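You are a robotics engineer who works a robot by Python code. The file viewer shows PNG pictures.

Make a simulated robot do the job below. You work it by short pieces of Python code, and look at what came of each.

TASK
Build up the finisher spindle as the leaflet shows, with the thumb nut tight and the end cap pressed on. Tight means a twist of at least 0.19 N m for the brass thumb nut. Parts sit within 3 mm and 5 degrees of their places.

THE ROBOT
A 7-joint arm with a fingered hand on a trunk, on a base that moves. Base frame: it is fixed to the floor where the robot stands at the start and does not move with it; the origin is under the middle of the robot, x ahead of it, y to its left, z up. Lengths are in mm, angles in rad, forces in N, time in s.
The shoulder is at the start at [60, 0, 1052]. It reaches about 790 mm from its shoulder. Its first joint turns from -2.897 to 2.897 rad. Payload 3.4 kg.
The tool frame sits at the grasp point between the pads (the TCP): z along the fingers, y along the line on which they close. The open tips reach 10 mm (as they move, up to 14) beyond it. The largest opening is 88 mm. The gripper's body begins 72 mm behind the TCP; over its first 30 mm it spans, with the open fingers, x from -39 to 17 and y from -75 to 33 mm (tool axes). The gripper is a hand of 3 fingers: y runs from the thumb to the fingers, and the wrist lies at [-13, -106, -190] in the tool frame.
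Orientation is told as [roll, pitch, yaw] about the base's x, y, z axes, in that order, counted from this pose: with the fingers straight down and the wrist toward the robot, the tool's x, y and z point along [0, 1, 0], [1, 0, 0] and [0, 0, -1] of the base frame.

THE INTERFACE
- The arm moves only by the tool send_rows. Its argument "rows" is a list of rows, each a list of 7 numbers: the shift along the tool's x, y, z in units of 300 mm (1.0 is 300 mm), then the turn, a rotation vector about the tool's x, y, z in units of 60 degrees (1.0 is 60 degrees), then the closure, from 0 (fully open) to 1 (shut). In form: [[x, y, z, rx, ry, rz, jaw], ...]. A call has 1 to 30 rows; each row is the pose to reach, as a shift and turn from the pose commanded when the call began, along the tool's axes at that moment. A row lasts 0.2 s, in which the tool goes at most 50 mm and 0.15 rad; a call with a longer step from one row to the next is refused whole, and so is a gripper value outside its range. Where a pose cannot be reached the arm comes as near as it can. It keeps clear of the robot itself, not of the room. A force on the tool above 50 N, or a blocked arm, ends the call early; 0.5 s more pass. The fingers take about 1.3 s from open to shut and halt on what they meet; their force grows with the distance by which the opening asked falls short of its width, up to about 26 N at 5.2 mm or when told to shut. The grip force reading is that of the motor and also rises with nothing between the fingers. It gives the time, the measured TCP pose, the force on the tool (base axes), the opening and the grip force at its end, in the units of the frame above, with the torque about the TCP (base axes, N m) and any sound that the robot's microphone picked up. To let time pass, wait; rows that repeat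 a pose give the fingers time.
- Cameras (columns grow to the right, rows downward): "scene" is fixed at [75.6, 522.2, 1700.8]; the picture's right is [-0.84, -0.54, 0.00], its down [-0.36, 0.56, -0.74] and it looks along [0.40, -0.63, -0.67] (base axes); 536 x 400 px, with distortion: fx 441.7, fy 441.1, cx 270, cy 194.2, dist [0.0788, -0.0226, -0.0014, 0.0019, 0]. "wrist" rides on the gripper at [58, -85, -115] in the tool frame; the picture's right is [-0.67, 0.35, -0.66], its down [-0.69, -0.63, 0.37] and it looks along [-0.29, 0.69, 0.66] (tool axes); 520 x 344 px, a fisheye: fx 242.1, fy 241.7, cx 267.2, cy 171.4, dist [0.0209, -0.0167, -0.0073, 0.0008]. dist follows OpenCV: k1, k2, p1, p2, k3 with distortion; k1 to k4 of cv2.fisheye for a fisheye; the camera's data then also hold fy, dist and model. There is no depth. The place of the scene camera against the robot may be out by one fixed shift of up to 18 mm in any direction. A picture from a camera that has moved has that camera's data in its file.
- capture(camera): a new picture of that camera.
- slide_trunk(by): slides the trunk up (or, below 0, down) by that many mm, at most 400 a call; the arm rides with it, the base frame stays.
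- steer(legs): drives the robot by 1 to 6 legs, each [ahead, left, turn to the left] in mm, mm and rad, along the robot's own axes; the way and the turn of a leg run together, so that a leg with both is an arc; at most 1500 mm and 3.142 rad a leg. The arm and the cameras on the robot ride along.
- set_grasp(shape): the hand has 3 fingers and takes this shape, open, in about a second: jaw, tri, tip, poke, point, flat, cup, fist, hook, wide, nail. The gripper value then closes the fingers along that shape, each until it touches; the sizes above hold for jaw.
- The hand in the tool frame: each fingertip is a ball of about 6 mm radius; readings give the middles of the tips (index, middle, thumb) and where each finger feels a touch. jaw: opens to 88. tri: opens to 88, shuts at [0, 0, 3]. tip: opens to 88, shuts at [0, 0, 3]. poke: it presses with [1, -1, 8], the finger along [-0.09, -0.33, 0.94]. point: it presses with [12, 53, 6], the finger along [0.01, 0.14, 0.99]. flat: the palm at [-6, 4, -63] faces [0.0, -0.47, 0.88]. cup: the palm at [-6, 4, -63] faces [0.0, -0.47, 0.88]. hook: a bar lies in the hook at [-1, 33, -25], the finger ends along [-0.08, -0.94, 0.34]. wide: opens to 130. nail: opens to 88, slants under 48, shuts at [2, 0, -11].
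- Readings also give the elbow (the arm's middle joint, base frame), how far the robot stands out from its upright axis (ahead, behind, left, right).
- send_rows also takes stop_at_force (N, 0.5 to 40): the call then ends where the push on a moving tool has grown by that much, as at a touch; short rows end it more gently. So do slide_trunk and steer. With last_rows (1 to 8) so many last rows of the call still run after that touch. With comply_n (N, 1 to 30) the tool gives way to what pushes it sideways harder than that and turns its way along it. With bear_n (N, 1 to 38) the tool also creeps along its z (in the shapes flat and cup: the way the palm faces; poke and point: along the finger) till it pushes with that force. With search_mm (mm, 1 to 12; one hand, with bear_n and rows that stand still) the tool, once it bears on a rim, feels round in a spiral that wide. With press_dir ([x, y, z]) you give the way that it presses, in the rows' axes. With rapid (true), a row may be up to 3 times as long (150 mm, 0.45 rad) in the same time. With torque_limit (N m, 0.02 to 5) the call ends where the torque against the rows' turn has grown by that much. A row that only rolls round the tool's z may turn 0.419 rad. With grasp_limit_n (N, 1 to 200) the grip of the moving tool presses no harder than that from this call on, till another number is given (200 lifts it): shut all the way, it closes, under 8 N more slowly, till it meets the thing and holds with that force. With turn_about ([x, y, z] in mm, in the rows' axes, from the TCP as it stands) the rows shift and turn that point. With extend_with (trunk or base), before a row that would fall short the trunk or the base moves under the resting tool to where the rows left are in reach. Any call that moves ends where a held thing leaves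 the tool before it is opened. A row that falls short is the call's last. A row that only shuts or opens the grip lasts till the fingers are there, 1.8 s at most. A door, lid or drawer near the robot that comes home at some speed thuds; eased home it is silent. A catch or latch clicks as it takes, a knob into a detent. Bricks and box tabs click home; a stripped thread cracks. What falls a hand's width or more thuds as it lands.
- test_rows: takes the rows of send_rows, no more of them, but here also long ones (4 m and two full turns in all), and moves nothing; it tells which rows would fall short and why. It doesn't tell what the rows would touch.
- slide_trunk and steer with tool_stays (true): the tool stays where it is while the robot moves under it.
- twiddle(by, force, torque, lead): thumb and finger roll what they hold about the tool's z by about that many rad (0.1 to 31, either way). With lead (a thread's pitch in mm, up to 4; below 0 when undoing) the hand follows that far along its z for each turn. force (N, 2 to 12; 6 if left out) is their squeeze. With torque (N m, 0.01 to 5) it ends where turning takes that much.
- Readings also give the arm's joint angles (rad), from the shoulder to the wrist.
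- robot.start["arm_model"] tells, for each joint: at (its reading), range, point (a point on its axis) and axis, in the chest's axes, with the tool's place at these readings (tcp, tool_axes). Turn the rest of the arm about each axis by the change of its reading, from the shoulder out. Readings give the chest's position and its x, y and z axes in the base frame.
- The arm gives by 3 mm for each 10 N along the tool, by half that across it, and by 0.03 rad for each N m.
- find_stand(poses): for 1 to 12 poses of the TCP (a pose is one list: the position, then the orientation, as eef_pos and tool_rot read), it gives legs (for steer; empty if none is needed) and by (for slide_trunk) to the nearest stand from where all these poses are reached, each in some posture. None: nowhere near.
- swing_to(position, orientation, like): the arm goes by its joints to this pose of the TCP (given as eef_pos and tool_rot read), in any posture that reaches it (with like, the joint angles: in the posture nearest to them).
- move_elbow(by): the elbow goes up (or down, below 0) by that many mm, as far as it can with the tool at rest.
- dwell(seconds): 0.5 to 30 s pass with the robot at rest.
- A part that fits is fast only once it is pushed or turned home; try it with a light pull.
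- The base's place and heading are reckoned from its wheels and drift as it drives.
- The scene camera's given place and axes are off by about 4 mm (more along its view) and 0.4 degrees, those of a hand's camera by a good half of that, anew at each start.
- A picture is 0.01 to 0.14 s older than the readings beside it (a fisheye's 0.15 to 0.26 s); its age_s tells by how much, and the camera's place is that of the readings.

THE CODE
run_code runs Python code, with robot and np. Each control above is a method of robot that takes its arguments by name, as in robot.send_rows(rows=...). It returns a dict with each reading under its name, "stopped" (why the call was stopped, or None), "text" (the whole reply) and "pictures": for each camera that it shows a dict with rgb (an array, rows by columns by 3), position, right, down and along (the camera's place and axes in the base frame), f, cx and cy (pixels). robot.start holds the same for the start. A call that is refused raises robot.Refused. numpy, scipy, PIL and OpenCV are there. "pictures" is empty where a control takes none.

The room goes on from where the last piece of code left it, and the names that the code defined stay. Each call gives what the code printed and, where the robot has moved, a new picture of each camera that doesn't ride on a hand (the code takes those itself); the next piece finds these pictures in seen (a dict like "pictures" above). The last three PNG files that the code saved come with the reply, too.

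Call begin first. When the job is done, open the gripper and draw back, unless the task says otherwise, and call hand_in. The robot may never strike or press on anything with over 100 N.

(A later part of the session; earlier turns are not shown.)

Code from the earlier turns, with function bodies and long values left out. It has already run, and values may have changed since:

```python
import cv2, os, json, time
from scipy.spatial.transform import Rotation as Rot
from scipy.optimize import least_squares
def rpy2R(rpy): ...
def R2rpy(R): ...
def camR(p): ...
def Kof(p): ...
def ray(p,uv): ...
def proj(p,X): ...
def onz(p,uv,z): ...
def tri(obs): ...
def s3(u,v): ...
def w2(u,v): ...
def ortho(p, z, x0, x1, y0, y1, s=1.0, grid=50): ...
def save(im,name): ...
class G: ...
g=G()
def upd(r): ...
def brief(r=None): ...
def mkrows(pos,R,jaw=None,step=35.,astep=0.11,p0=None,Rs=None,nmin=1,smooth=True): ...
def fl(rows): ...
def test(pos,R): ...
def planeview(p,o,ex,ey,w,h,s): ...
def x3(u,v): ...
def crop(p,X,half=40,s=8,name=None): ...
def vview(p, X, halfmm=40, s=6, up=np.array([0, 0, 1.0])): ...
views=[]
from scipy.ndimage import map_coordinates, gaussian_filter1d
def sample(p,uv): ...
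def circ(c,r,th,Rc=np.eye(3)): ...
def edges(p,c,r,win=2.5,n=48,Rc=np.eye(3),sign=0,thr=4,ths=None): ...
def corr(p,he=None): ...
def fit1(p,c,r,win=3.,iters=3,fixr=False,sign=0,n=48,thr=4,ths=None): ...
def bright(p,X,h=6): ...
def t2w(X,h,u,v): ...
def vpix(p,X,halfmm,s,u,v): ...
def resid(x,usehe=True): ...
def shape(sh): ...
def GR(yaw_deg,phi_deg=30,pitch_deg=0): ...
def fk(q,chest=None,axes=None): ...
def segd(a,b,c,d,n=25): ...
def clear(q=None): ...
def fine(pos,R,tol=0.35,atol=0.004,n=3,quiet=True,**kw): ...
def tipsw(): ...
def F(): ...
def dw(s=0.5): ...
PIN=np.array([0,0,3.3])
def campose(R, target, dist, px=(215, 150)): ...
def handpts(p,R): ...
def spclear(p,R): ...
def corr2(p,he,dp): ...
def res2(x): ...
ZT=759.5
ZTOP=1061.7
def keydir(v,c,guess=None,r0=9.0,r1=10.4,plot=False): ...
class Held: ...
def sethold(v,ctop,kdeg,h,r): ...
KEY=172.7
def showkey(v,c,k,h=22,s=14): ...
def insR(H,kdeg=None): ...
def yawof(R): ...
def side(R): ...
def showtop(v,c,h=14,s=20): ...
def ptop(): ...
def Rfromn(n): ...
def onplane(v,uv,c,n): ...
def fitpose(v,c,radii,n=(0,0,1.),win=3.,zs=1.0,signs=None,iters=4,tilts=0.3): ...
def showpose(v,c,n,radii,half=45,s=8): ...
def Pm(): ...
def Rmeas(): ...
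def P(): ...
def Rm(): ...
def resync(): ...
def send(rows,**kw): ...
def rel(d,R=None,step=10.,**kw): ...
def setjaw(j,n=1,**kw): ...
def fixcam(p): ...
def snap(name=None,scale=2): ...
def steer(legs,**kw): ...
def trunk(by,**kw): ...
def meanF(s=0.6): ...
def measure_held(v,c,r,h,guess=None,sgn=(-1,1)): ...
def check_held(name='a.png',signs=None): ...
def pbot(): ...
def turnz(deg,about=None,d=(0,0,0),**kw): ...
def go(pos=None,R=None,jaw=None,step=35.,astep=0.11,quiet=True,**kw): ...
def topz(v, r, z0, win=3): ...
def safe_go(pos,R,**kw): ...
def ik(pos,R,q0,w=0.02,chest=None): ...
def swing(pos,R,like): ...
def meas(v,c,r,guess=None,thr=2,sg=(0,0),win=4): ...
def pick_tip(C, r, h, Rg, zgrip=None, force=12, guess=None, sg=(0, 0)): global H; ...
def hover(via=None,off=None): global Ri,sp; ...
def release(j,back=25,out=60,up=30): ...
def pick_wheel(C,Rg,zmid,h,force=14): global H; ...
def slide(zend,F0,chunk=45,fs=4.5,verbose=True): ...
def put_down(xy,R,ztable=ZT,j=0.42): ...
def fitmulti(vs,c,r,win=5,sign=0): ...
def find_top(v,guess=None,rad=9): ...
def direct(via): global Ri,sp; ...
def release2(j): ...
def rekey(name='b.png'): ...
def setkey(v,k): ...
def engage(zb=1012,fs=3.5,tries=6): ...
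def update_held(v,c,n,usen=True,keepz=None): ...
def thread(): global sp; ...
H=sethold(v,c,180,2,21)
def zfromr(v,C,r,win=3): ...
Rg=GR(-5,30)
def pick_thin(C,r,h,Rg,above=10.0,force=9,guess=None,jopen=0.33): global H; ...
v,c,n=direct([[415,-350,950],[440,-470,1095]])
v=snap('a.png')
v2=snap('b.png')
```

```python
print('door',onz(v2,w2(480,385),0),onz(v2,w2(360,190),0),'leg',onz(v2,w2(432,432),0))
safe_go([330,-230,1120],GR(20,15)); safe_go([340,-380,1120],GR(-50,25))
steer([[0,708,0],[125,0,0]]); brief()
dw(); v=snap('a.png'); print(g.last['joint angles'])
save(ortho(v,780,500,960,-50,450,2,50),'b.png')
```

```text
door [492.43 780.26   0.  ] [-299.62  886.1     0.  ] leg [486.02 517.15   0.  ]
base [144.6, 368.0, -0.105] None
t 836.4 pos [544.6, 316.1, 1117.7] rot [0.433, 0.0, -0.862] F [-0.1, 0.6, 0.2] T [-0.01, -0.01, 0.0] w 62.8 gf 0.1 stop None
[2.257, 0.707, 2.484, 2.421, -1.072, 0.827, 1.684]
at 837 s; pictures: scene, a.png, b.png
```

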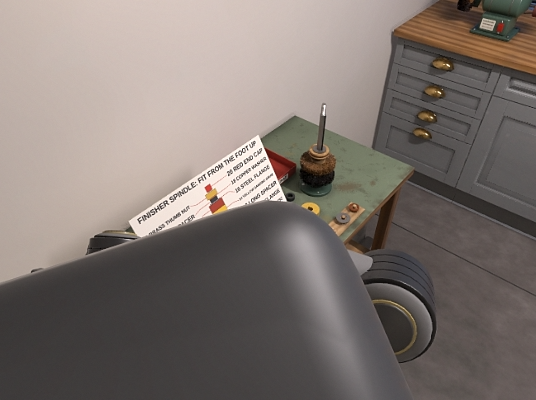

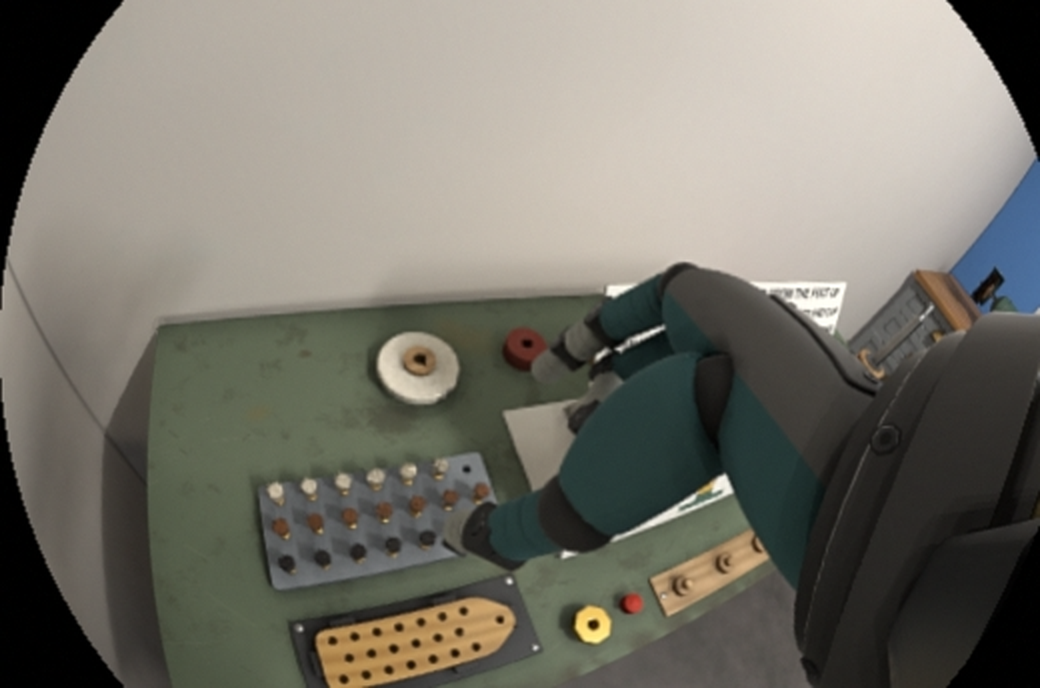

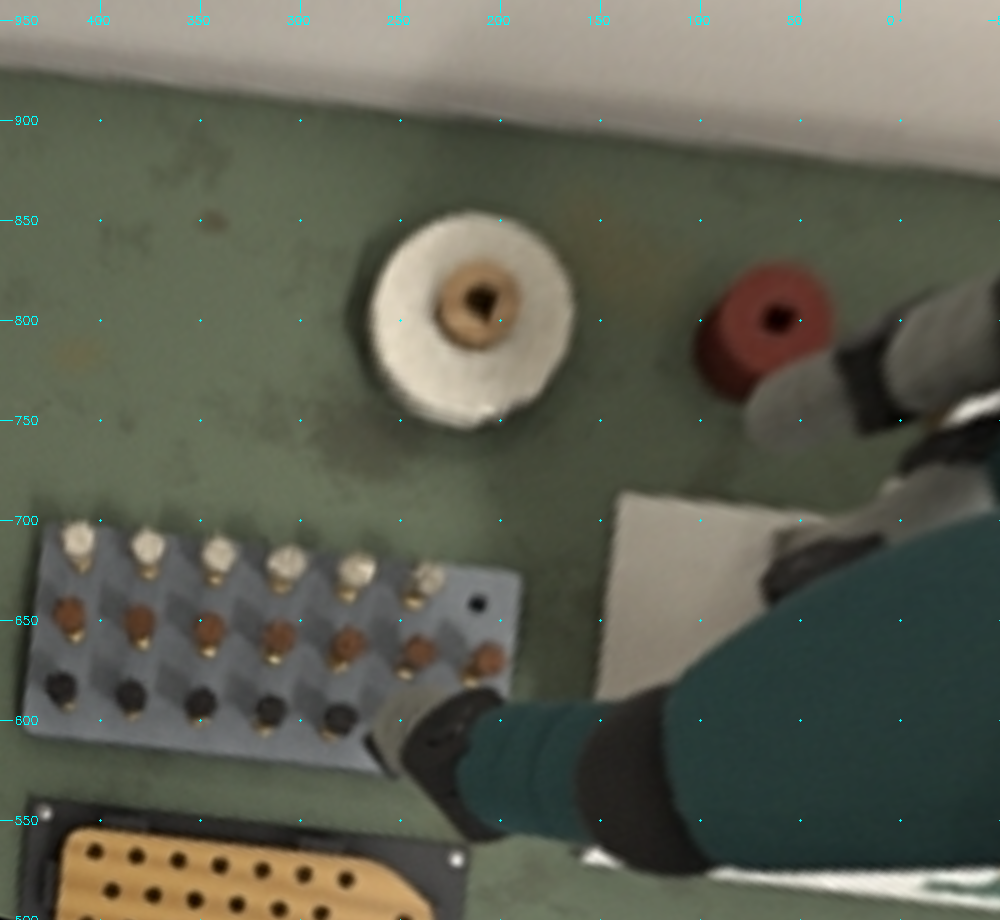

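```python
Rg=GR(-62,33)
safe_go([680,280,1060],Rg); print(g.last['joint angles'],clear())
r=upd(robot.move_elbow(by=150)); resync(); print(r['joint angles'],r['elbow'])
shape('wide')
C=np.array([803,212,792.5])
safe_go([760,235,930],Rg); print(g.last['joint angles'],clear())
print(test(np.r_[C[:2],775],Rg)[:120])
safe_go(C+[0,0,40]-side(Rg)*20,Rg); dw(); print(g.last['joint angles'],clear())
v=snap('a.png'); C,k=meas(v,C,21.5,sg=(0,1),win=6); save(showkey(v,C,k,70,6),'b.png'); print(fit1(v,[C[0],C[1],783],51,4))
```

```text
[2.115, -0.197, 2.032, 2.105, -0.503, 0.173, 1.634] {'fore': 806, 'wr': 777, 'elbow': array([ 269.,  398., 1364.]), 'wrist': array([ 532.,  322., 1212.])}
[2.114, -0.201, 2.028, 2.105, -0.503, 0.169, 1.635] [271.4, 395.5, 1362.2]
[2.794, -0.747, 2.58, 1.768, -0.578, -0.108, 1.848] {'fore': 749, 'wr': 732, 'elbow': array([ 402.,  394., 1283.]), 'wrist': array([ 611.,  275., 1084.])}
every row is in reach
fingertips at the last pose, as now bent (base frame): [[833.0, 150.0, 787.0], [824.0, 144.0, 779.
[2.717, -1.258, 2.327, 1.508, -0.75, -0.335, 2.391] {'fore': 721, 'wr': 707, 'elbow': array([ 455.,  420., 1169.]), 'wrist': array([635., 244., 984.])}
  rim [803.17 215.22 792.5 ] 21.39 0.69 bore [804.05 213.64] 8.07 0.96 key [-165.0, 24.0, 125.0]
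(array([803.33, 214.13, 783.  ]), np.float64(49.47528346772347), array([[194.65, 200.75],
       [188.78, 204.12],
       [183.62, 208.36],
       [178.63, 212.91],
       [174.35, 218.15],
       [170.9 , 223.99],
       [168.39, 230.33],
       [166.47, 237.02],
       [165.77, 244.05],
       [166.38, 251.24],
       [167.74, 258.52],
       [170.24, 265.74],
       [173.9 , 272.73],
       [178.88, 279.17],
       [184.79, 285.08],
       [191.78, 290.03],
       [199.33, 294.37],
       [207.62, 297.46],
       [216.26, 299.55],
       [225.11, 299.94],
       [234.1 , 301.19],
       [282.55, 264.14],
       [284.16, 257.28],
       [281.07, 230.68],
       [278.34, 224.61],
       [274.74, 218.96],
       [270.15, 213.97],
       [265.38, 209.24],
       [259.76, 205.38],
       [254.33, 201.36],
       [247.7 , 199.17],
       [241.38, 196.59],
       [234.62, 195.31],
       [227.83, 194.14],
       [220.93, 194.08],
       [214.18, 195.06],
       [207.47, 196.24],
       [200.79, 197.9 ]]), np.float64(0.7916666666666666))
at 844 s; pictures: scene, a.png, b.png
```

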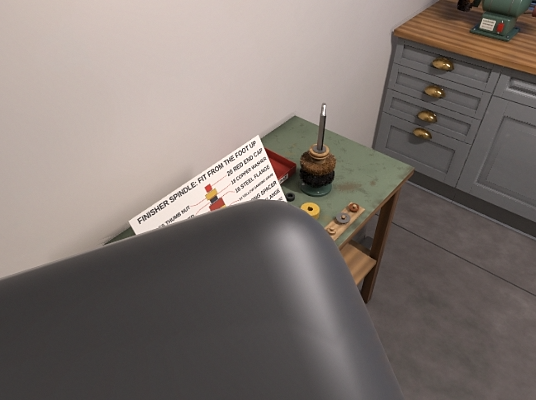

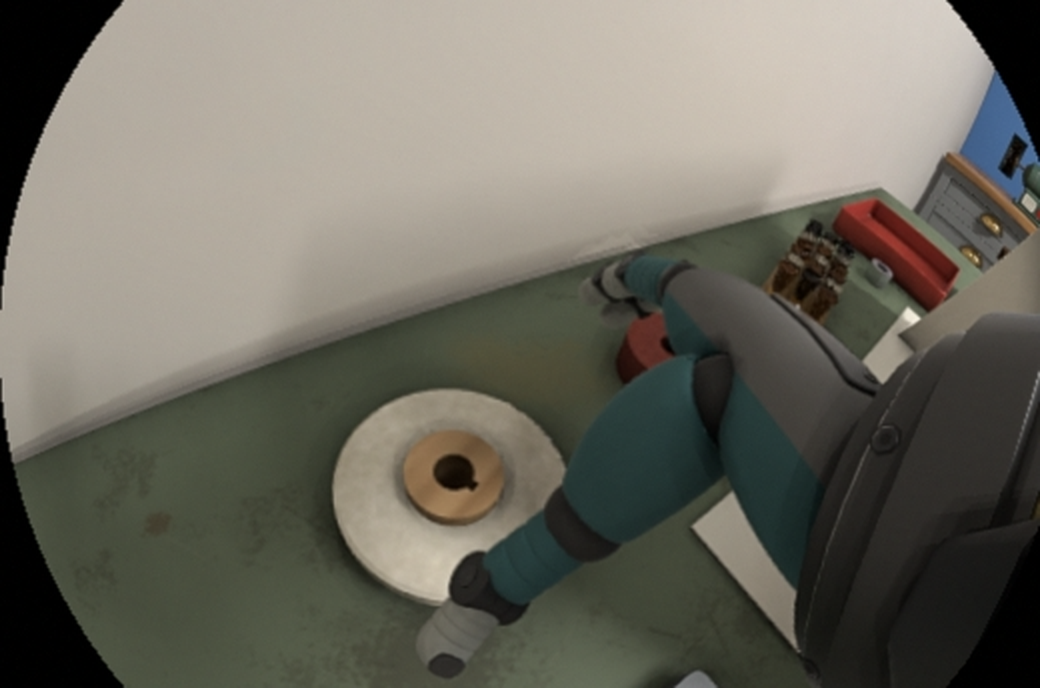

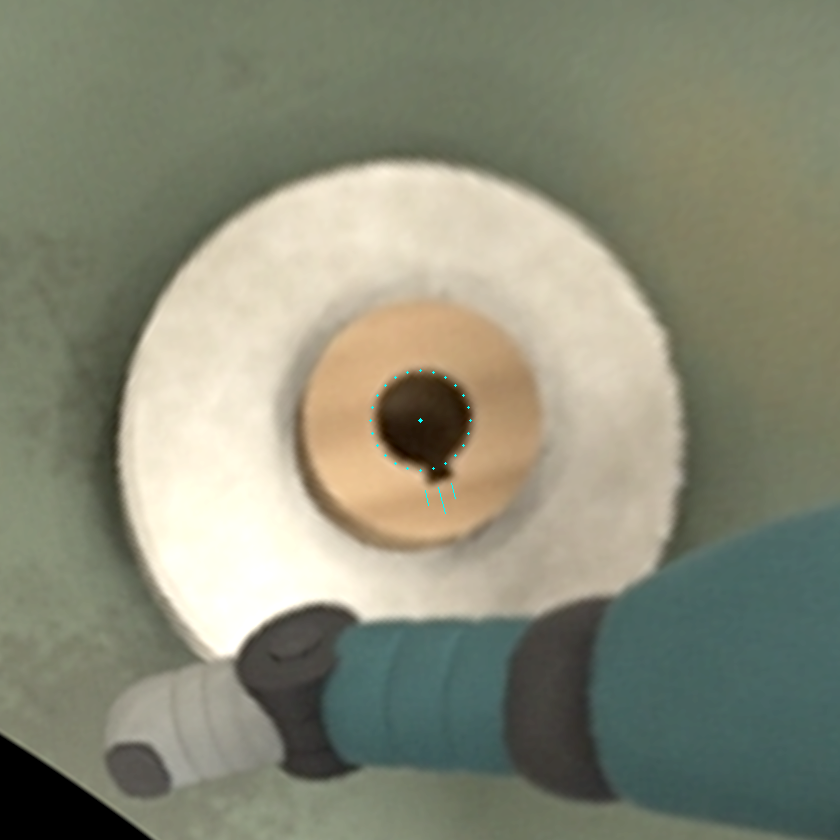

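```python
Cf=np.array([804.3,213.4,791.5])
safe_go([760,240,930],Rg); pf=np.array([690,360,1110.]); safe_go(pf,Rg); print(g.last['joint angles'])
q,e=ik(pf,Rg,[0,0.3,0,1.7,0.5,0.5,0.3]); print(q,e,clear(q))
r=swing(pf,Rg,q)
safe_go([760,240,930],Rg); print(g.last['joint angles'],clear())
safe_go(Cf+[0,0,30]-side(Rg)*10,Rg); dw(); print(g.last['joint angles'],clear())
v=snap('a.png'); o2=fit1(v,Cf,8.2,3,sign=1); o=fit1(v,o2[0],20.2,1.5); print(o2[:2],o[:2],o[3],fit1(v,[o2[0][0],o2[0][1],782.5],50,3)[:2])
```

```text
[2.243, -0.038, 2.442, 2.002, -0.845, 0.513, 2.004]
[-0.18  0.03  0.03  2.   -0.89  0.54  2.03] 0.02108389085271244 {'fore': 892, 'wr': 862, 'elbow': array([ 248.,  369., 1369.]), 'wrist': array([ 540.,  400., 1262.])}
[2.377, -0.038, 2.58, 1.997, -0.86, 0.522, 2.019] None
[2.71, -0.77, 2.494, 1.78, -0.843, -0.134, 2.166] {'fore': 755, 'wr': 739, 'elbow': array([ 402.,  408., 1278.]), 'wrist': array([ 610.,  281., 1083.])}
[2.735, -1.293, 2.354, 1.438, -0.764, -0.29, 2.416] {'fore': 728, 'wr': 715, 'elbow': array([ 458.,  416., 1159.]), 'wrist': array([647., 250., 974.])}
(array([803.01, 214.03, 791.5 ]), np.float64(8.135115693291084)) (array([802.92, 214.11, 791.5 ]), np.float64(20.01786901970569)) 0.9375 (array([802.44, 214.81, 782.5 ]), np.float64(49.471097798975514))
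at 856 s; pictures: scene, a.png
```

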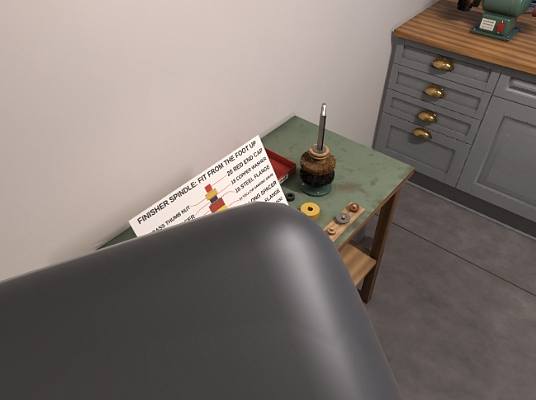

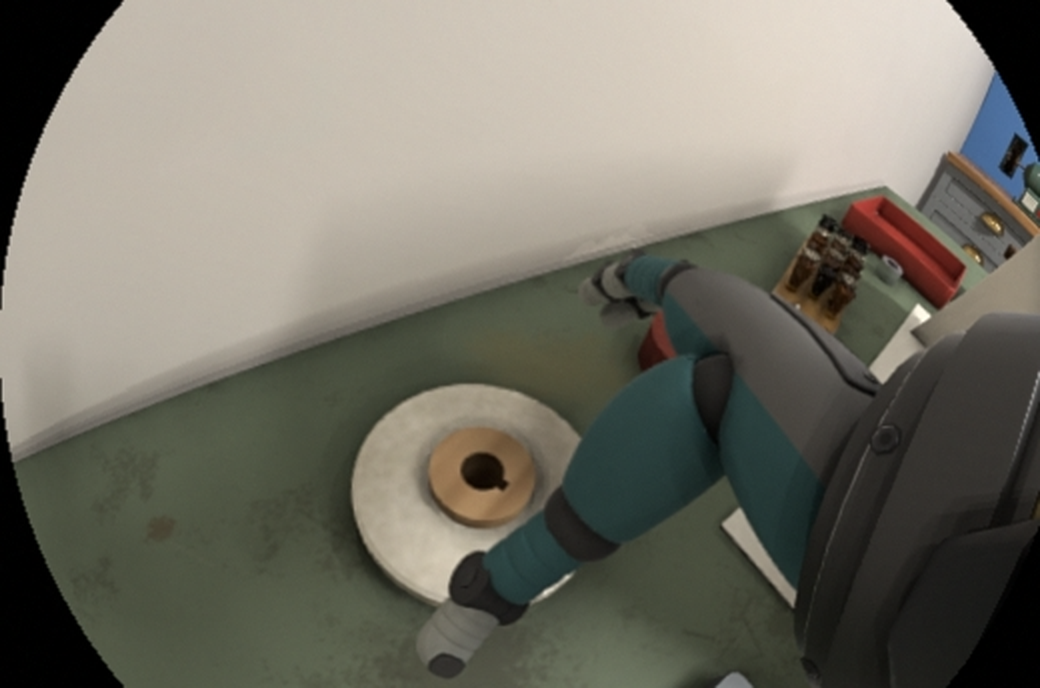

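```python
trunk(-80,tool_stays=True); print(g.last['joint angles']); brief()
def pick_wheel(C,Rg,zmid,h,rh,PW,force=14):
    global H
    Cw=np.r_[C[:2],zmid]
    safe_go(Cw+[0,0,30]-Rg@PW,Rg,step=20); dw()
    v=snap(); o2=fit1(v,C,8.2,3,sign=1); C=o2[0]; Cw[:2]=C[:2]
    r=go(Cw-Rg@PW,Rg,step=4,stop_at_force=3); dw()
    C,k=meas(snap(),C,rh,sg=(0,1),win=2); d=C-(P()+Rm()@PW); d[2]=0; print('  off',d,Pm()-P())
    if np.linalg.norm(d)>0.7: rel(d)
    setjaw(1.0,2,grasp_limit_n=force); r=dw(); brief(); print('  ',r['fingertips'],r.get('touch'))
    v=snap(); C=fit1(v,C,8.2,3.5,sign=1)[0]; C,k=meas(v,C,rh,k,sg=(0,1),win=2); H=sethold(v,C,k,h,rh); save(showkey(v,C,k,27,11),'b.png')
    rel([0,0,20],step=5); r=dw(); print('  ',r['width'],r.get('touch'))
    return check_held('a.png')
v,c,n=pick_wheel(np.array([803,214,791.5]),Rg,775.3,32,20.0,np.array([-1,0,0.3]),force=12); print(g.last['joint angles'])
```

```text
trunk [-503.0, 87.0] None
[2.808, -0.984, 2.482, 1.536, -1.155, -0.175, 2.55]
t 857.5 pos [796.7, 209.2, 822.0] rot [0.574, -0.003, -1.087] F [0.2, 0.1, -0.2] T [0.01, -0.03, -0.04] w 129.5 gf 0.1 stop None
  rim [803.93 213.86 791.5 ] 20.03 0.81 bore [803.9  213.73] 8.22 0.98 key [-165.0, 24.0, 99.0]
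  off [-0.58  0.7   0.  ] [-0.49 -0.3  -0.32]
t 864.7 pos [803.3, 214.1, 775.8] rot [0.577, 0.006, -1.08] F [-0.4, -0.1, 1.2] T [0.05, 0.02, -0.02] w 96.5 gf 12.3 stop None
   [[4.2, 53.7, -0.6], [-10.0, 52.7, 3.6], [1.6, -53.8, -0.7]] [[6.8, 49.6, -5.6], [-7.6, 48.4, 0.9], [1.7, -49.7, -6.3]]
  rim [805.83 214.67 791.5 ] 20.16 0.85 bore [805.8  214.66] 8.16 0.98 key [-165.0, 26.0, 102.0]
held top [  9.78   0.16 -12.18] up [ 0.54 -0.   -0.84] key [-0.82 -0.23 -0.53]
   96.1 [[5.1, 49.3, -5.6], [-7.9, 48.1, 2.0], [-0.6, -50.8, -5.9]]
shift [-0.51  0.68 -0.13] tilt deg [1.56 1.19] was [ 0.03 -0.02] inl 0.85
[2.712, -1.15, 2.327, 1.475, -1.134, -0.278, 2.714]
at 867 s; pictures: scene, b.png, a.png
```

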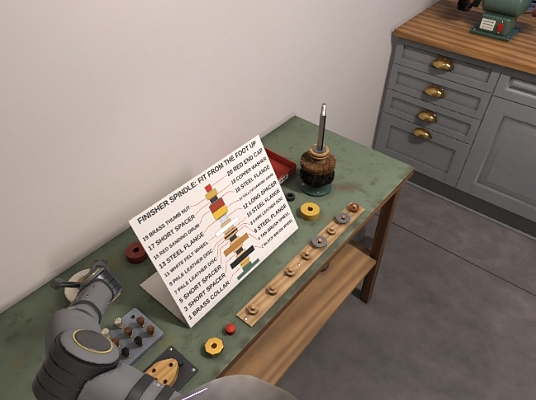

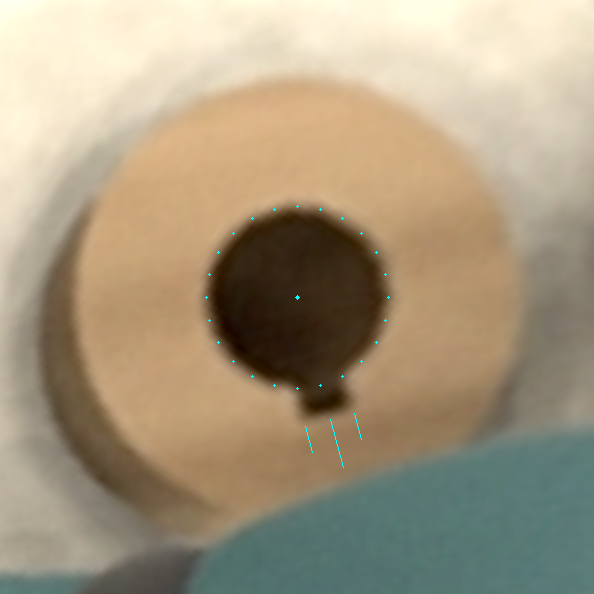

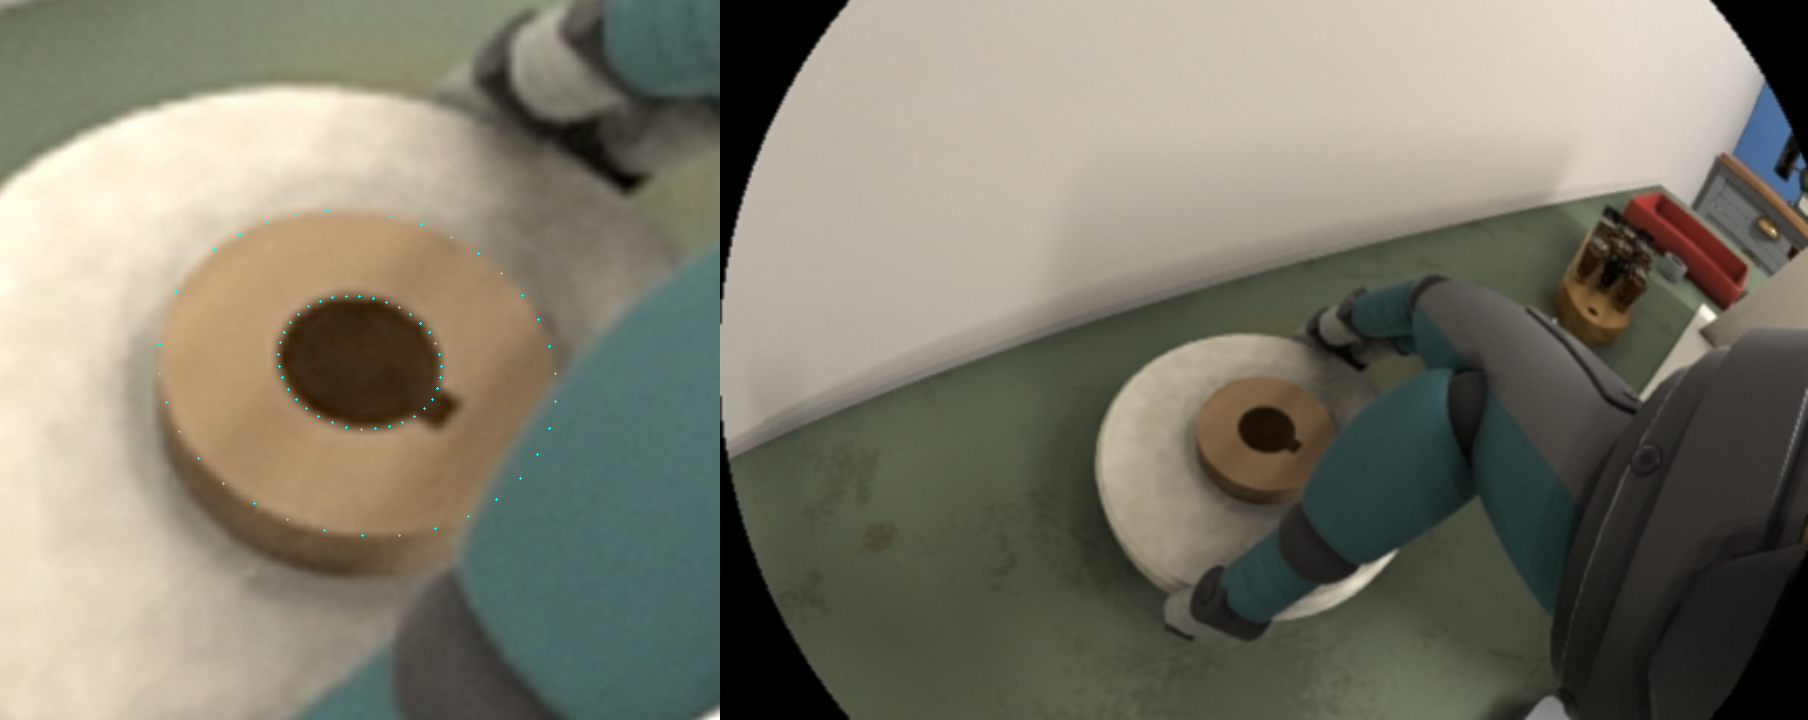

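```python
update_held(v,c,n); Ri=insR(H); print(yawof(Ri))
safe_go([770,240,900],Rg); dw(); v,c,n=check_held(None); print(g.last['width'],g.last['joint angles'])
assert np.linalg.norm(c-ptop())<3; update_held(v,c,n); Ri=insR(H)
print(test([620,310,1095],Ri)[:250])
print(test([620,310,1095],Rg)[:250])
```

```text
-84.24567567811228
shift [ 0.79  0.69 -0.76] tilt deg [2.18 2.6 ] was [1.42 1.32] inl 0.9
95.4 [2.512, -0.812, 2.199, 1.733, -1.587, -0.264, 3.025]
would fall short: row 1, 2, 3, 4, 5 (row 1: joint 7 at its end (1 is at the shoulder); short by 51.0 mm and 0.07 rad; another posture of the arm reaches the last pose; with extend_with the robot looks for a place from which the rows are in reach)
fin
would fall short: row 1, 2, 3, 4, 5 (row 1: joint 7 at its end (1 is at the shoulder); short by 48.0 mm and 0.0 rad; another posture of the arm reaches the last pose; with extend_with the robot looks for a place from which the rows are in reach)
fing
at 869 s; pictures: scene
```

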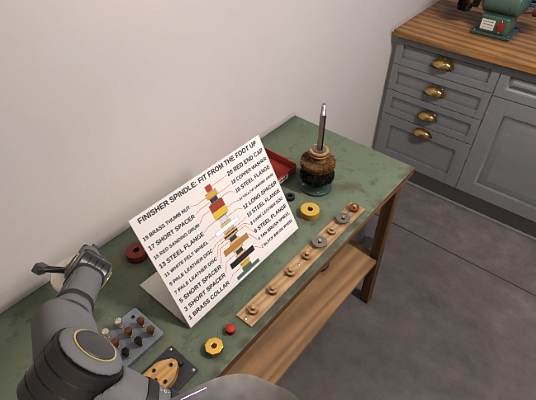

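```python
def pathrows(wps,step=40,astep=0.12):
    p0,Rs=P(),Rm(); rows=[]; pa,Ra=p0,Rs
    for pb,Rb in wps:
        pb=np.array(pb,float); rv=Rot.from_matrix(Ra.T@Rb).as_rotvec(); n=max(1,int(np.ceil(np.linalg.norm(pb-pa)/step)),int(np.ceil(np.linalg.norm(rv)/astep)))
        for k in range(1,n+1):
            pk=pa+(pb-pa)*k/n; Rk=Ra@Rot.from_rotvec(rv*k/n).as_matrix()
            rows.append([*(Rs.T@(pk-p0)/300),*(Rot.from_matrix(Rs.T@Rk).as_rotvec()/(np.pi/3)),g.jaw])
        pa,Ra=pb,Rb
    return fl(rows)
def tpath(wps,**kw):
    rows=pathrows(wps,**kw); return robot.test_rows(rows=rows)['text'].split('\n')[0]
def Ry_(yaw): return Rot.from_euler('z',yaw-yawof(Ri),degrees=True).as_matrix()@Ri
good=[]
for y1 in (-30,-42,-52):
    for p1 in ([750,300,870],[700,320,880]):
        wps=[(p1,Ry_(y1)),([660,320,1095],Ry_(y1)),([620,310,1095],Ri)]
        t=tpath(wps); print(y1,p1,t[:130])
        if t.startswith('every'): good.append(wps)
```

```text
-30 [750, 300, 870] would fall short: row 15, 16, 17, 18, 19, 20 (row 15: joint 7 at its end (1 is at the shoulder); short by 5.0 mm and 0.105 rad; an
-30 [700, 320, 880] would fall short: row 14, 15, 16, 17, 18, 19 (row 14: joint 7 at its end (1 is at the shoulder); short by 5.0 mm and 0.105 rad; an
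-42 [750, 300, 870] would fall short: row 11, 12, 13, 14, 15, 16, 17 (row 11: joint 7 at its end (1 is at the shoulder); short by 4.0 mm and 0.087 rad
-42 [700, 320, 880] would fall short: row 10, 11, 12, 13, 14, 15, 16 (row 10: joint 7 at its end (1 is at the shoulder); short by 4.0 mm and 0.087 rad
-52 [750, 300, 870] would fall short: row 7, 8, 9, 10, 11, 12, 13, 14 (row 7: joint 7 at its end (1 is at the shoulder); short by 24.0 mm and 0.0 rad;
-52 [700, 320, 880] would fall short: row 7, 8, 9, 10, 11, 12, 13, 14 (row 7: joint 7 at its end (1 is at the shoulder); short by 13.0 mm and 0.0 rad;
at 869 s; pictures: scene
```

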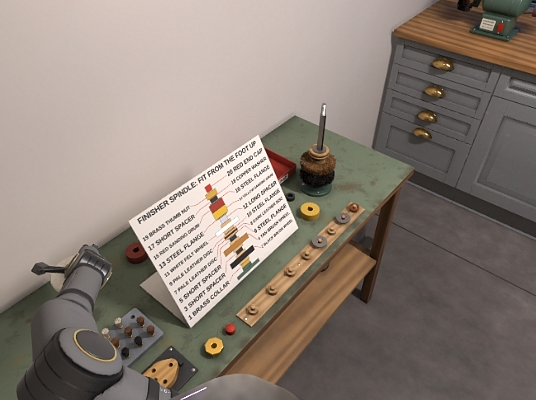

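```python
good=[]
for y1 in (-72,-80,-88,-100):
    for p1 in ([760,260,850],[720,300,860]):
        wps=[([770,240,860],Rg),(p1,Ry_(y1)),([660,320,1095],Ry_(y1)),([620,310,1095],Ri)]
        t=tpath(wps); print(y1,p1,t[:130])
        if t.startswith('every'): good.append(wps)
```

```text
-72 [760, 260, 850] every row is in reach
-72 [720, 300, 860] every row is in reach
-80 [760, 260, 850] every row is in reach
-80 [720, 300, 860] every row is in reach
-88 [760, 260, 850] every row is in reach
-88 [720, 300, 860] every row is in reach
-100 [760, 260, 850] every row is in reach
-100 [720, 300, 860] every row is in reach
at 869 s; pictures: scene
```

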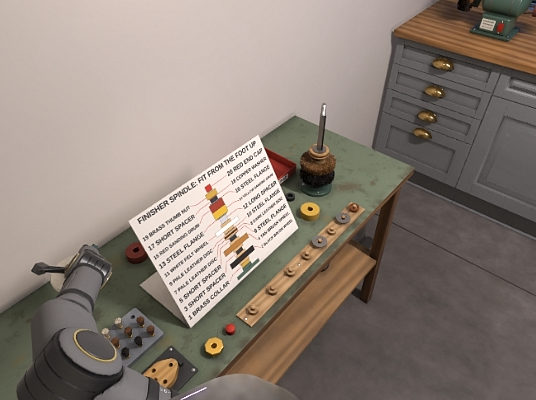

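```python
for p_,R_ in good[2]:
    safe_go(p_,R_,step=40,astep=0.12); print(g.last['joint angles'],g.last['width'])
dw(); v,c,n=check_held('a.png'); print(g.last.get('touch'))
```

```text
[2.517, -0.925, 2.21, 1.737, -1.236, -0.283, 2.752] 95.4
[2.576, -0.798, 2.503, 1.759, -1.173, 0.171, 2.855] 95.4
[1.927, 0.159, 2.225, 1.929, -0.993, 0.941, 2.251] 95.0
[1.904, 0.365, 2.306, 2.058, -1.155, 1.131, 2.393] 95.0
shift [ 1.42 -0.08  0.22] tilt deg [2.26 0.09] was [0.01 0.01] inl 0.92
[[5.5, 49.5, -4.5], [-8.1, 47.6, 1.2], [1.3, -50.7, -5.6]]
at 874 s; pictures: scene, a.png
```

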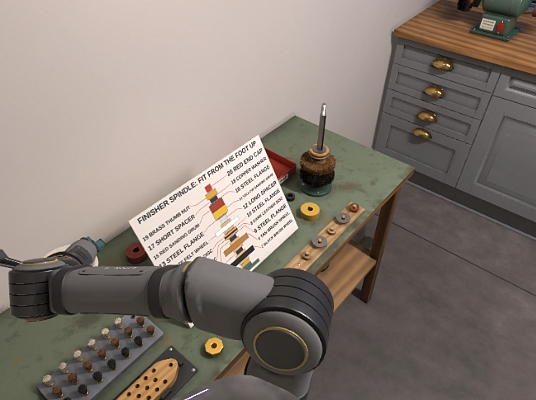

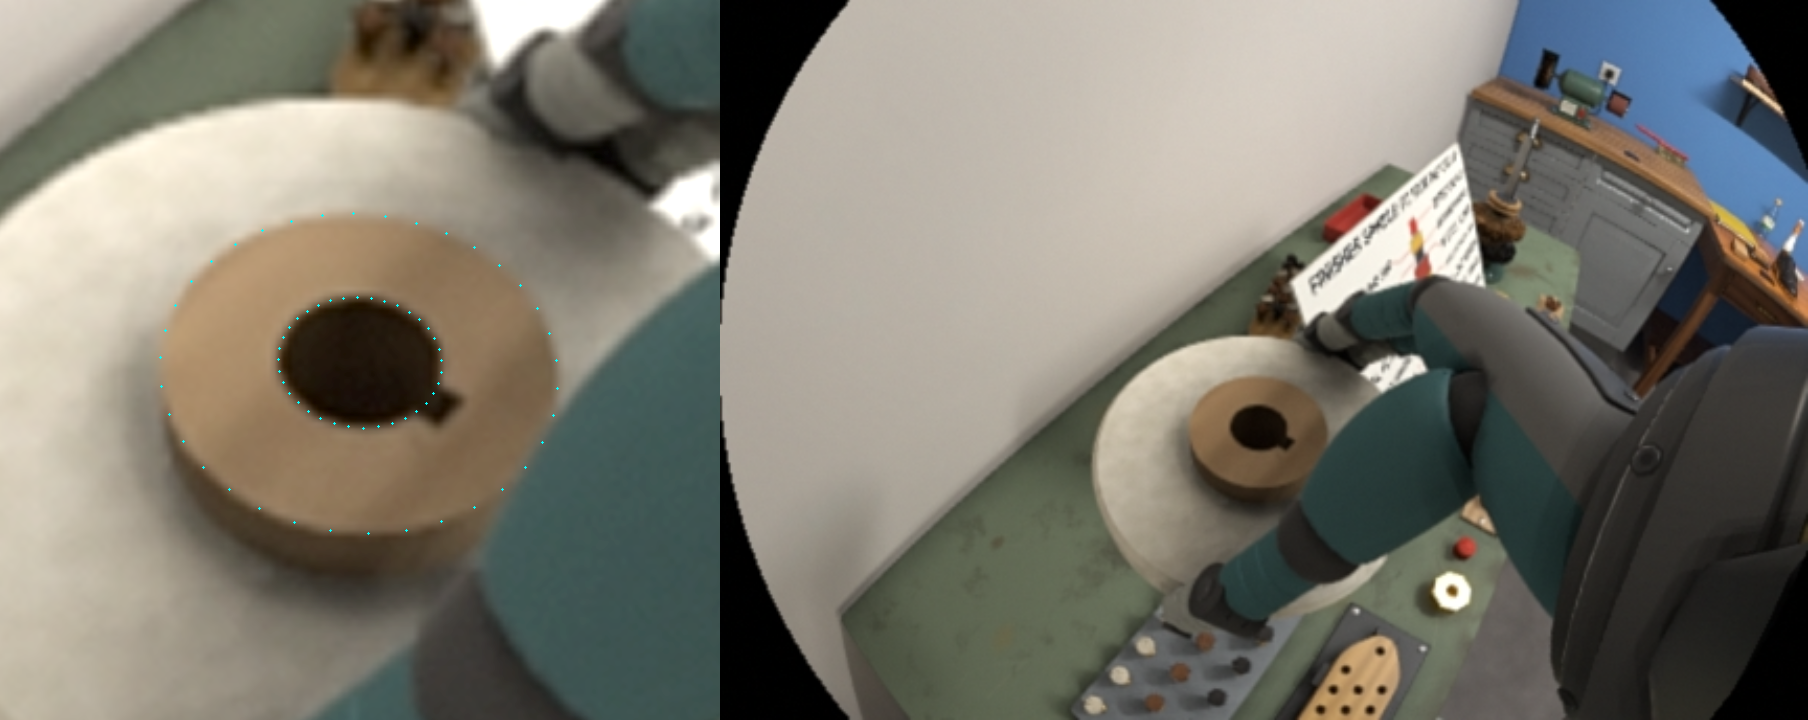

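```python
update_held(v,c,n); Ri=insR(H)
steer([[-85,-690,0]]); brief(); trunk(70)
v,c,n=hover(None,off=72); print(g.last['width'],g.last.get('touch'),keydir(v,c,KEY)); save(g.im1,'b.png'); save(cv2.resize(v['rgb'],(1040,688)),'a.png')
```

```text
base [-12.2, -309.9, -0.096] None
t 877.9 pos [464.1, -366.6, 1095.2] rot [0.631, 0.019, -1.455] F [0.6, 0.8, -0.4] T [-0.02, 0.01, -0.01] w 94.0 gf 11.7 stop None
trunk [-573.0, 17.0] None
insert yaw -84.1
shift [-0.03  0.32  0.24] tilt deg [ 0.54 -0.15] was [ 0.04 -0.13] inl 0.94
spindle [ 521.15 -461.46 1061.7 ] 0.67 score 1.3
[2.053, 0.415, 2.04, 2.276, -1.454, 0.768, 2.501]
94.6 [[5.1, 49.0, -3.3], [-8.3, 48.4, 1.4], [0.3, -50.9, -5.9]] (np.float64(174.0), np.int64(26), 102)
at 881 s; pictures: scene, b.png, a.png
```

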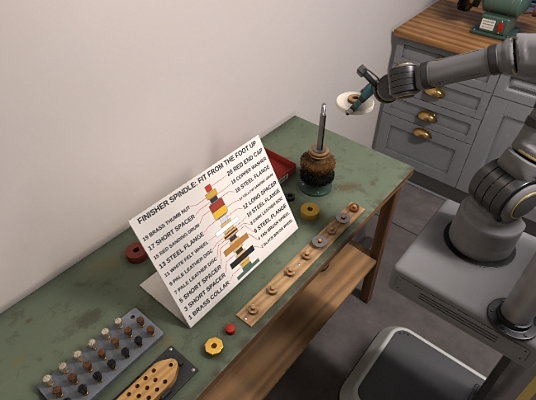

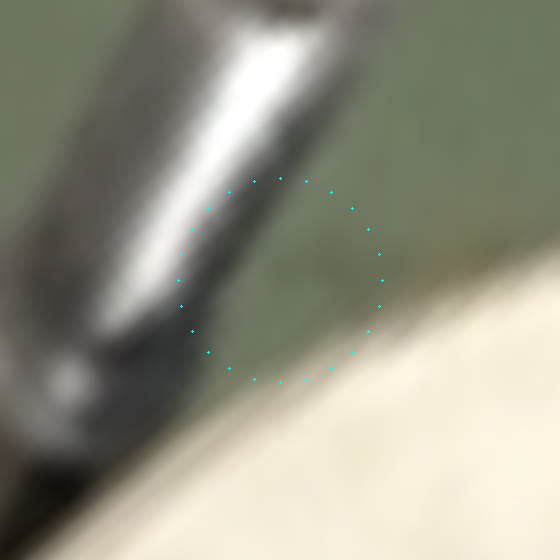

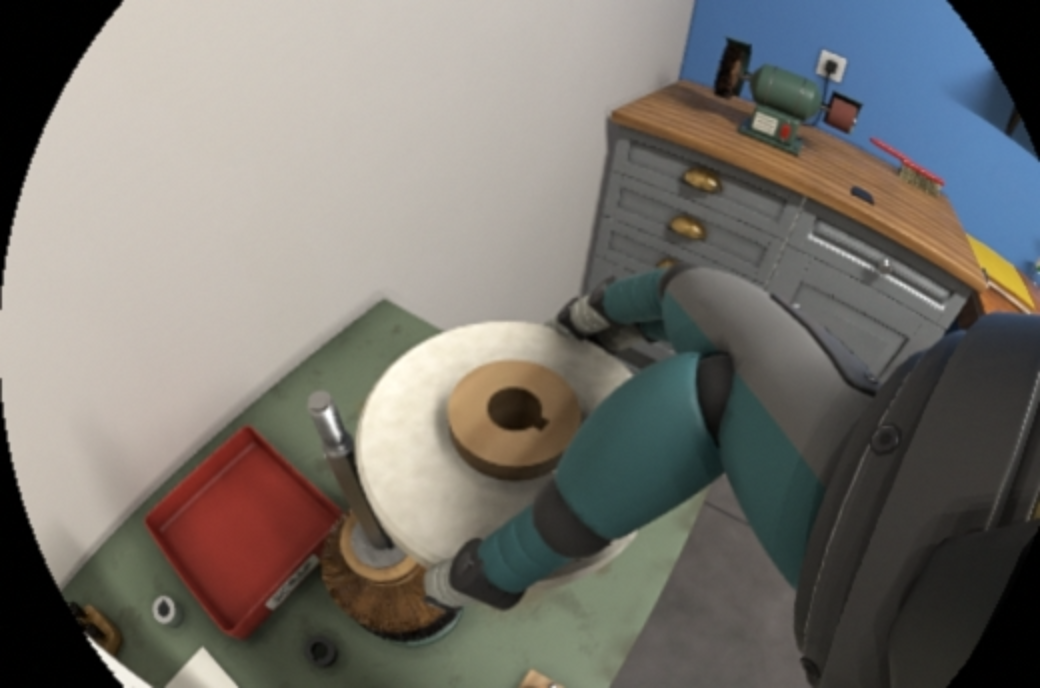

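```python
update_held(v,c,n); vh=v
gs=onz(v,w2(318,402),ZTOP); print(gs); sp=find_top(v,gs[:2],4); SP=sp.copy(); save(showtop(v,np.r_[sp,ZTOP]),'b.png')
def linefit(v,A,B,z,win=8,n=40):
    A=np.array(A,float);B=np.array(B,float); t=(B-A)/np.linalg.norm(B-A); nn=np.array([-t[1],t[0]]); pts=[]
    ss=np.arange(-win,win,0.25)
    for u in np.linspace(0,1,n):
        X=A+(B-A)*u+ss[:,None]*nn; I=sample(v,proj(v,np.c_[X,np.full(len(X),z)]))
        Gm=np.linalg.norm(gaussian_filter1d(I,3,axis=0,order=1,mode='nearest'),axis=1); pts.append(X[np.argmax(Gm)])
    pts=np.array(pts); a=(pts-A)@t; b=(pts-A)@nn
    s_=least_squares(lambda q:q[0]*a+q[1]-b,[0,0],loss='cauchy',f_scale=0.7)
    return np.degrees(np.arctan2(t[1],t[0])+np.arctan(s_.x[0])),np.median(np.abs(s_.fun))
a_=onz(v,w2(706,490),ZT); b_=onz(v,w2(615,680),ZT); print(a_,b_,linefit(v,a_[:2],b_[:2],ZT))
a_=onz(v,w2(380,303),ZT); b_=onz(v,w2(70,585),ZT); print(a_,b_,linefit(v,a_[:2],b_[:2],ZT))
for px in [(248,429),(147,520),(238,637),(163,606),(321,648)]: print(onz(v,w2(*px),790),onz(v,w2(*px),775))
vo=corr(views[4]); 
a_=np.array([808,-760.]); b_=np.array([848,-420.]); print('old back',linefit(vo,a_,b_,ZT,win=15))
save(np.hstack([ortho(v,ZT,300,900,-850,-250,1.2,50),ortho(vo,ZT,300,900,-850,-250,1.2,50)]),'a.png')
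```

```text
[ 539.16 -462.53 1061.7 ]
spindle [ 539.7  -463.59 1061.7 ] 0.83 score 1.83
[ 315.45 -713.07  759.5 ] [ 335.28 -478.05  759.5 ] (np.float64(84.183311400204), np.float64(0.20805795863767457))
[ 815.03 -776.17  759.5 ] [ 869.42 -194.69  759.5 ] (np.float64(84.4622275258335), np.float64(0.22205796148167378))
[ 789.39 -504.59  790.  ] [ 802.28 -508.44  775.  ]
[ 808.67 -345.14  790.  ] [ 822.23 -343.43  775.  ]
[ 637.91 -328.72  790.  ] [ 645.51 -326.43  775.  ]
[ 722.19 -293.44  790.  ] [ 732.73 -289.92  775.  ]
[ 569.15 -372.17  790.  ] [ 574.34 -371.4   775.  ]
old back (np.float64(82.91431986635523), np.float64(0.40379119179171474))
at 881 s; pictures: b.png, a.png
```

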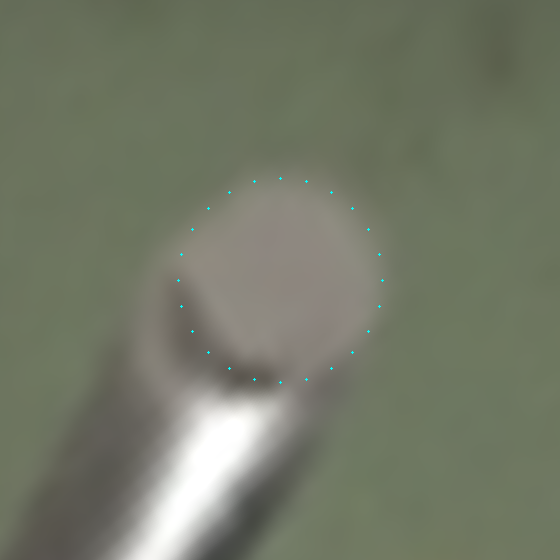

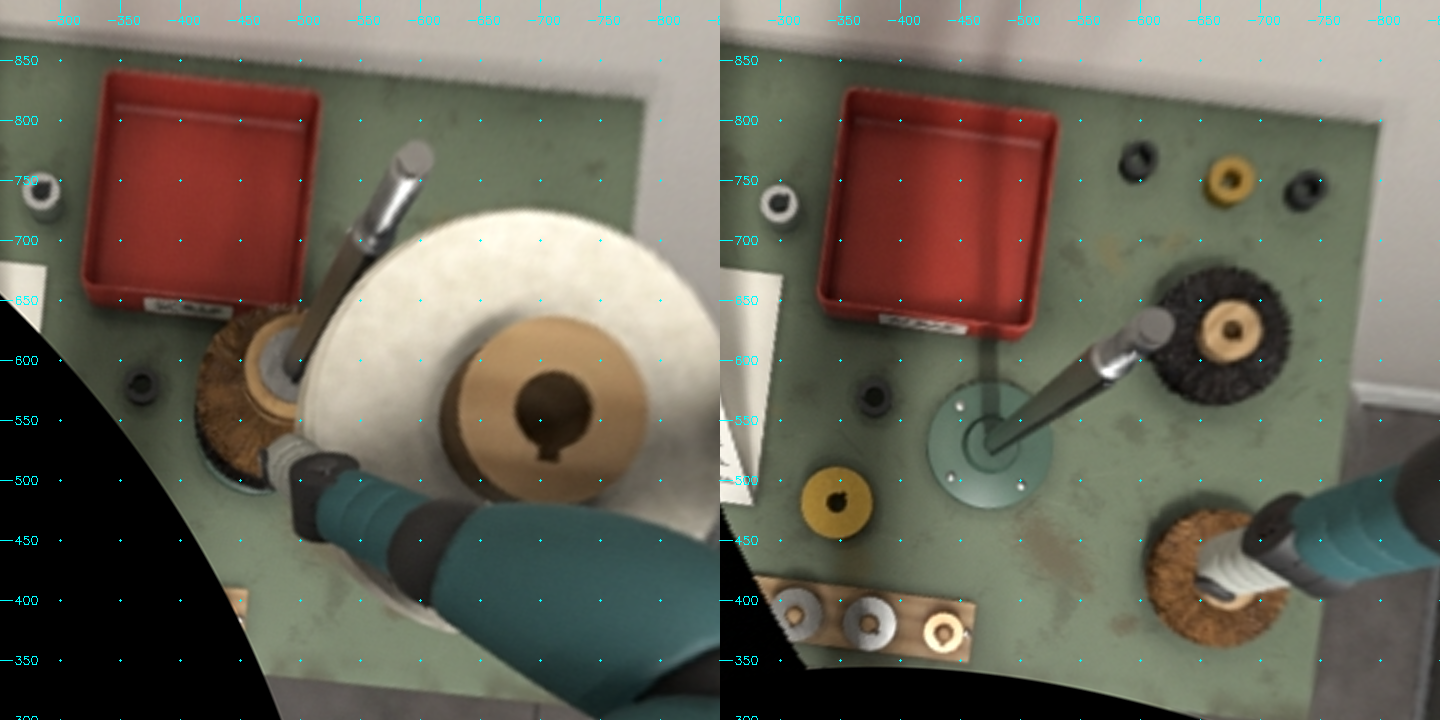

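```python
KEY=174.1; setkey(vh,174.0); Ri=insR(H)
for z in (1090,1000,925): print(test(np.r_[SP,z],Ri)[:100].split('\n')[0])
safe_go(np.r_[sp,ZTOP+H.h+9]-Ri@H.top,Ri,step=20)
if thread() and engage(1012):
    t=test(P()+[0,0,-110],Rm()); assert t.startswith('every'),t
    print(slide(907.7+32-5,np.array([0,0,-0.4]),fs=4)); print(ptop(),clear(),g.last['touch']); vs=snap('c.png')
```

```text
every row is in reach
every row is in reach
every row is in reach
on thread: part moved [ 0.51  0.09 -0.18] inl 0.92 spindle-part [-1.4   0.76] 1.0 key [175.0, 26.0, 109.0]
engage [-0.7  1.2  0.3] [ 539.34 -462.77 1011.97]
 z 999.0 F [-0.2  0.2 -0.4] w 94.4 
 z 954.0 F [-1.1  1.4  0.4] w 94.4 
 z 948.9 F [-0.7 -0.2  0.1] w 93.5 
  [stop] [535.5, -464.5, 924.9] [-0.1, 0.5, 1.6] stopped in row 9: the force on the tool changed by as much as was asked; th
 z 940.1 F [-0.7  1.5  2.3] w 94.9 stop
stop
[ 538.92 -462.8   940.09] {'fore': 169, 'wr': 116, 'elbow': array([ 174., -489., 1254.]), 'wrist': array([ 396., -376., 1065.])} [[5.4, 49.6, -3.2], [-7.9, 47.7, -0.2], [1.4, -51.0, -5.5]]
at 904 s; pictures: scene, a.png, b.png, c.png
```

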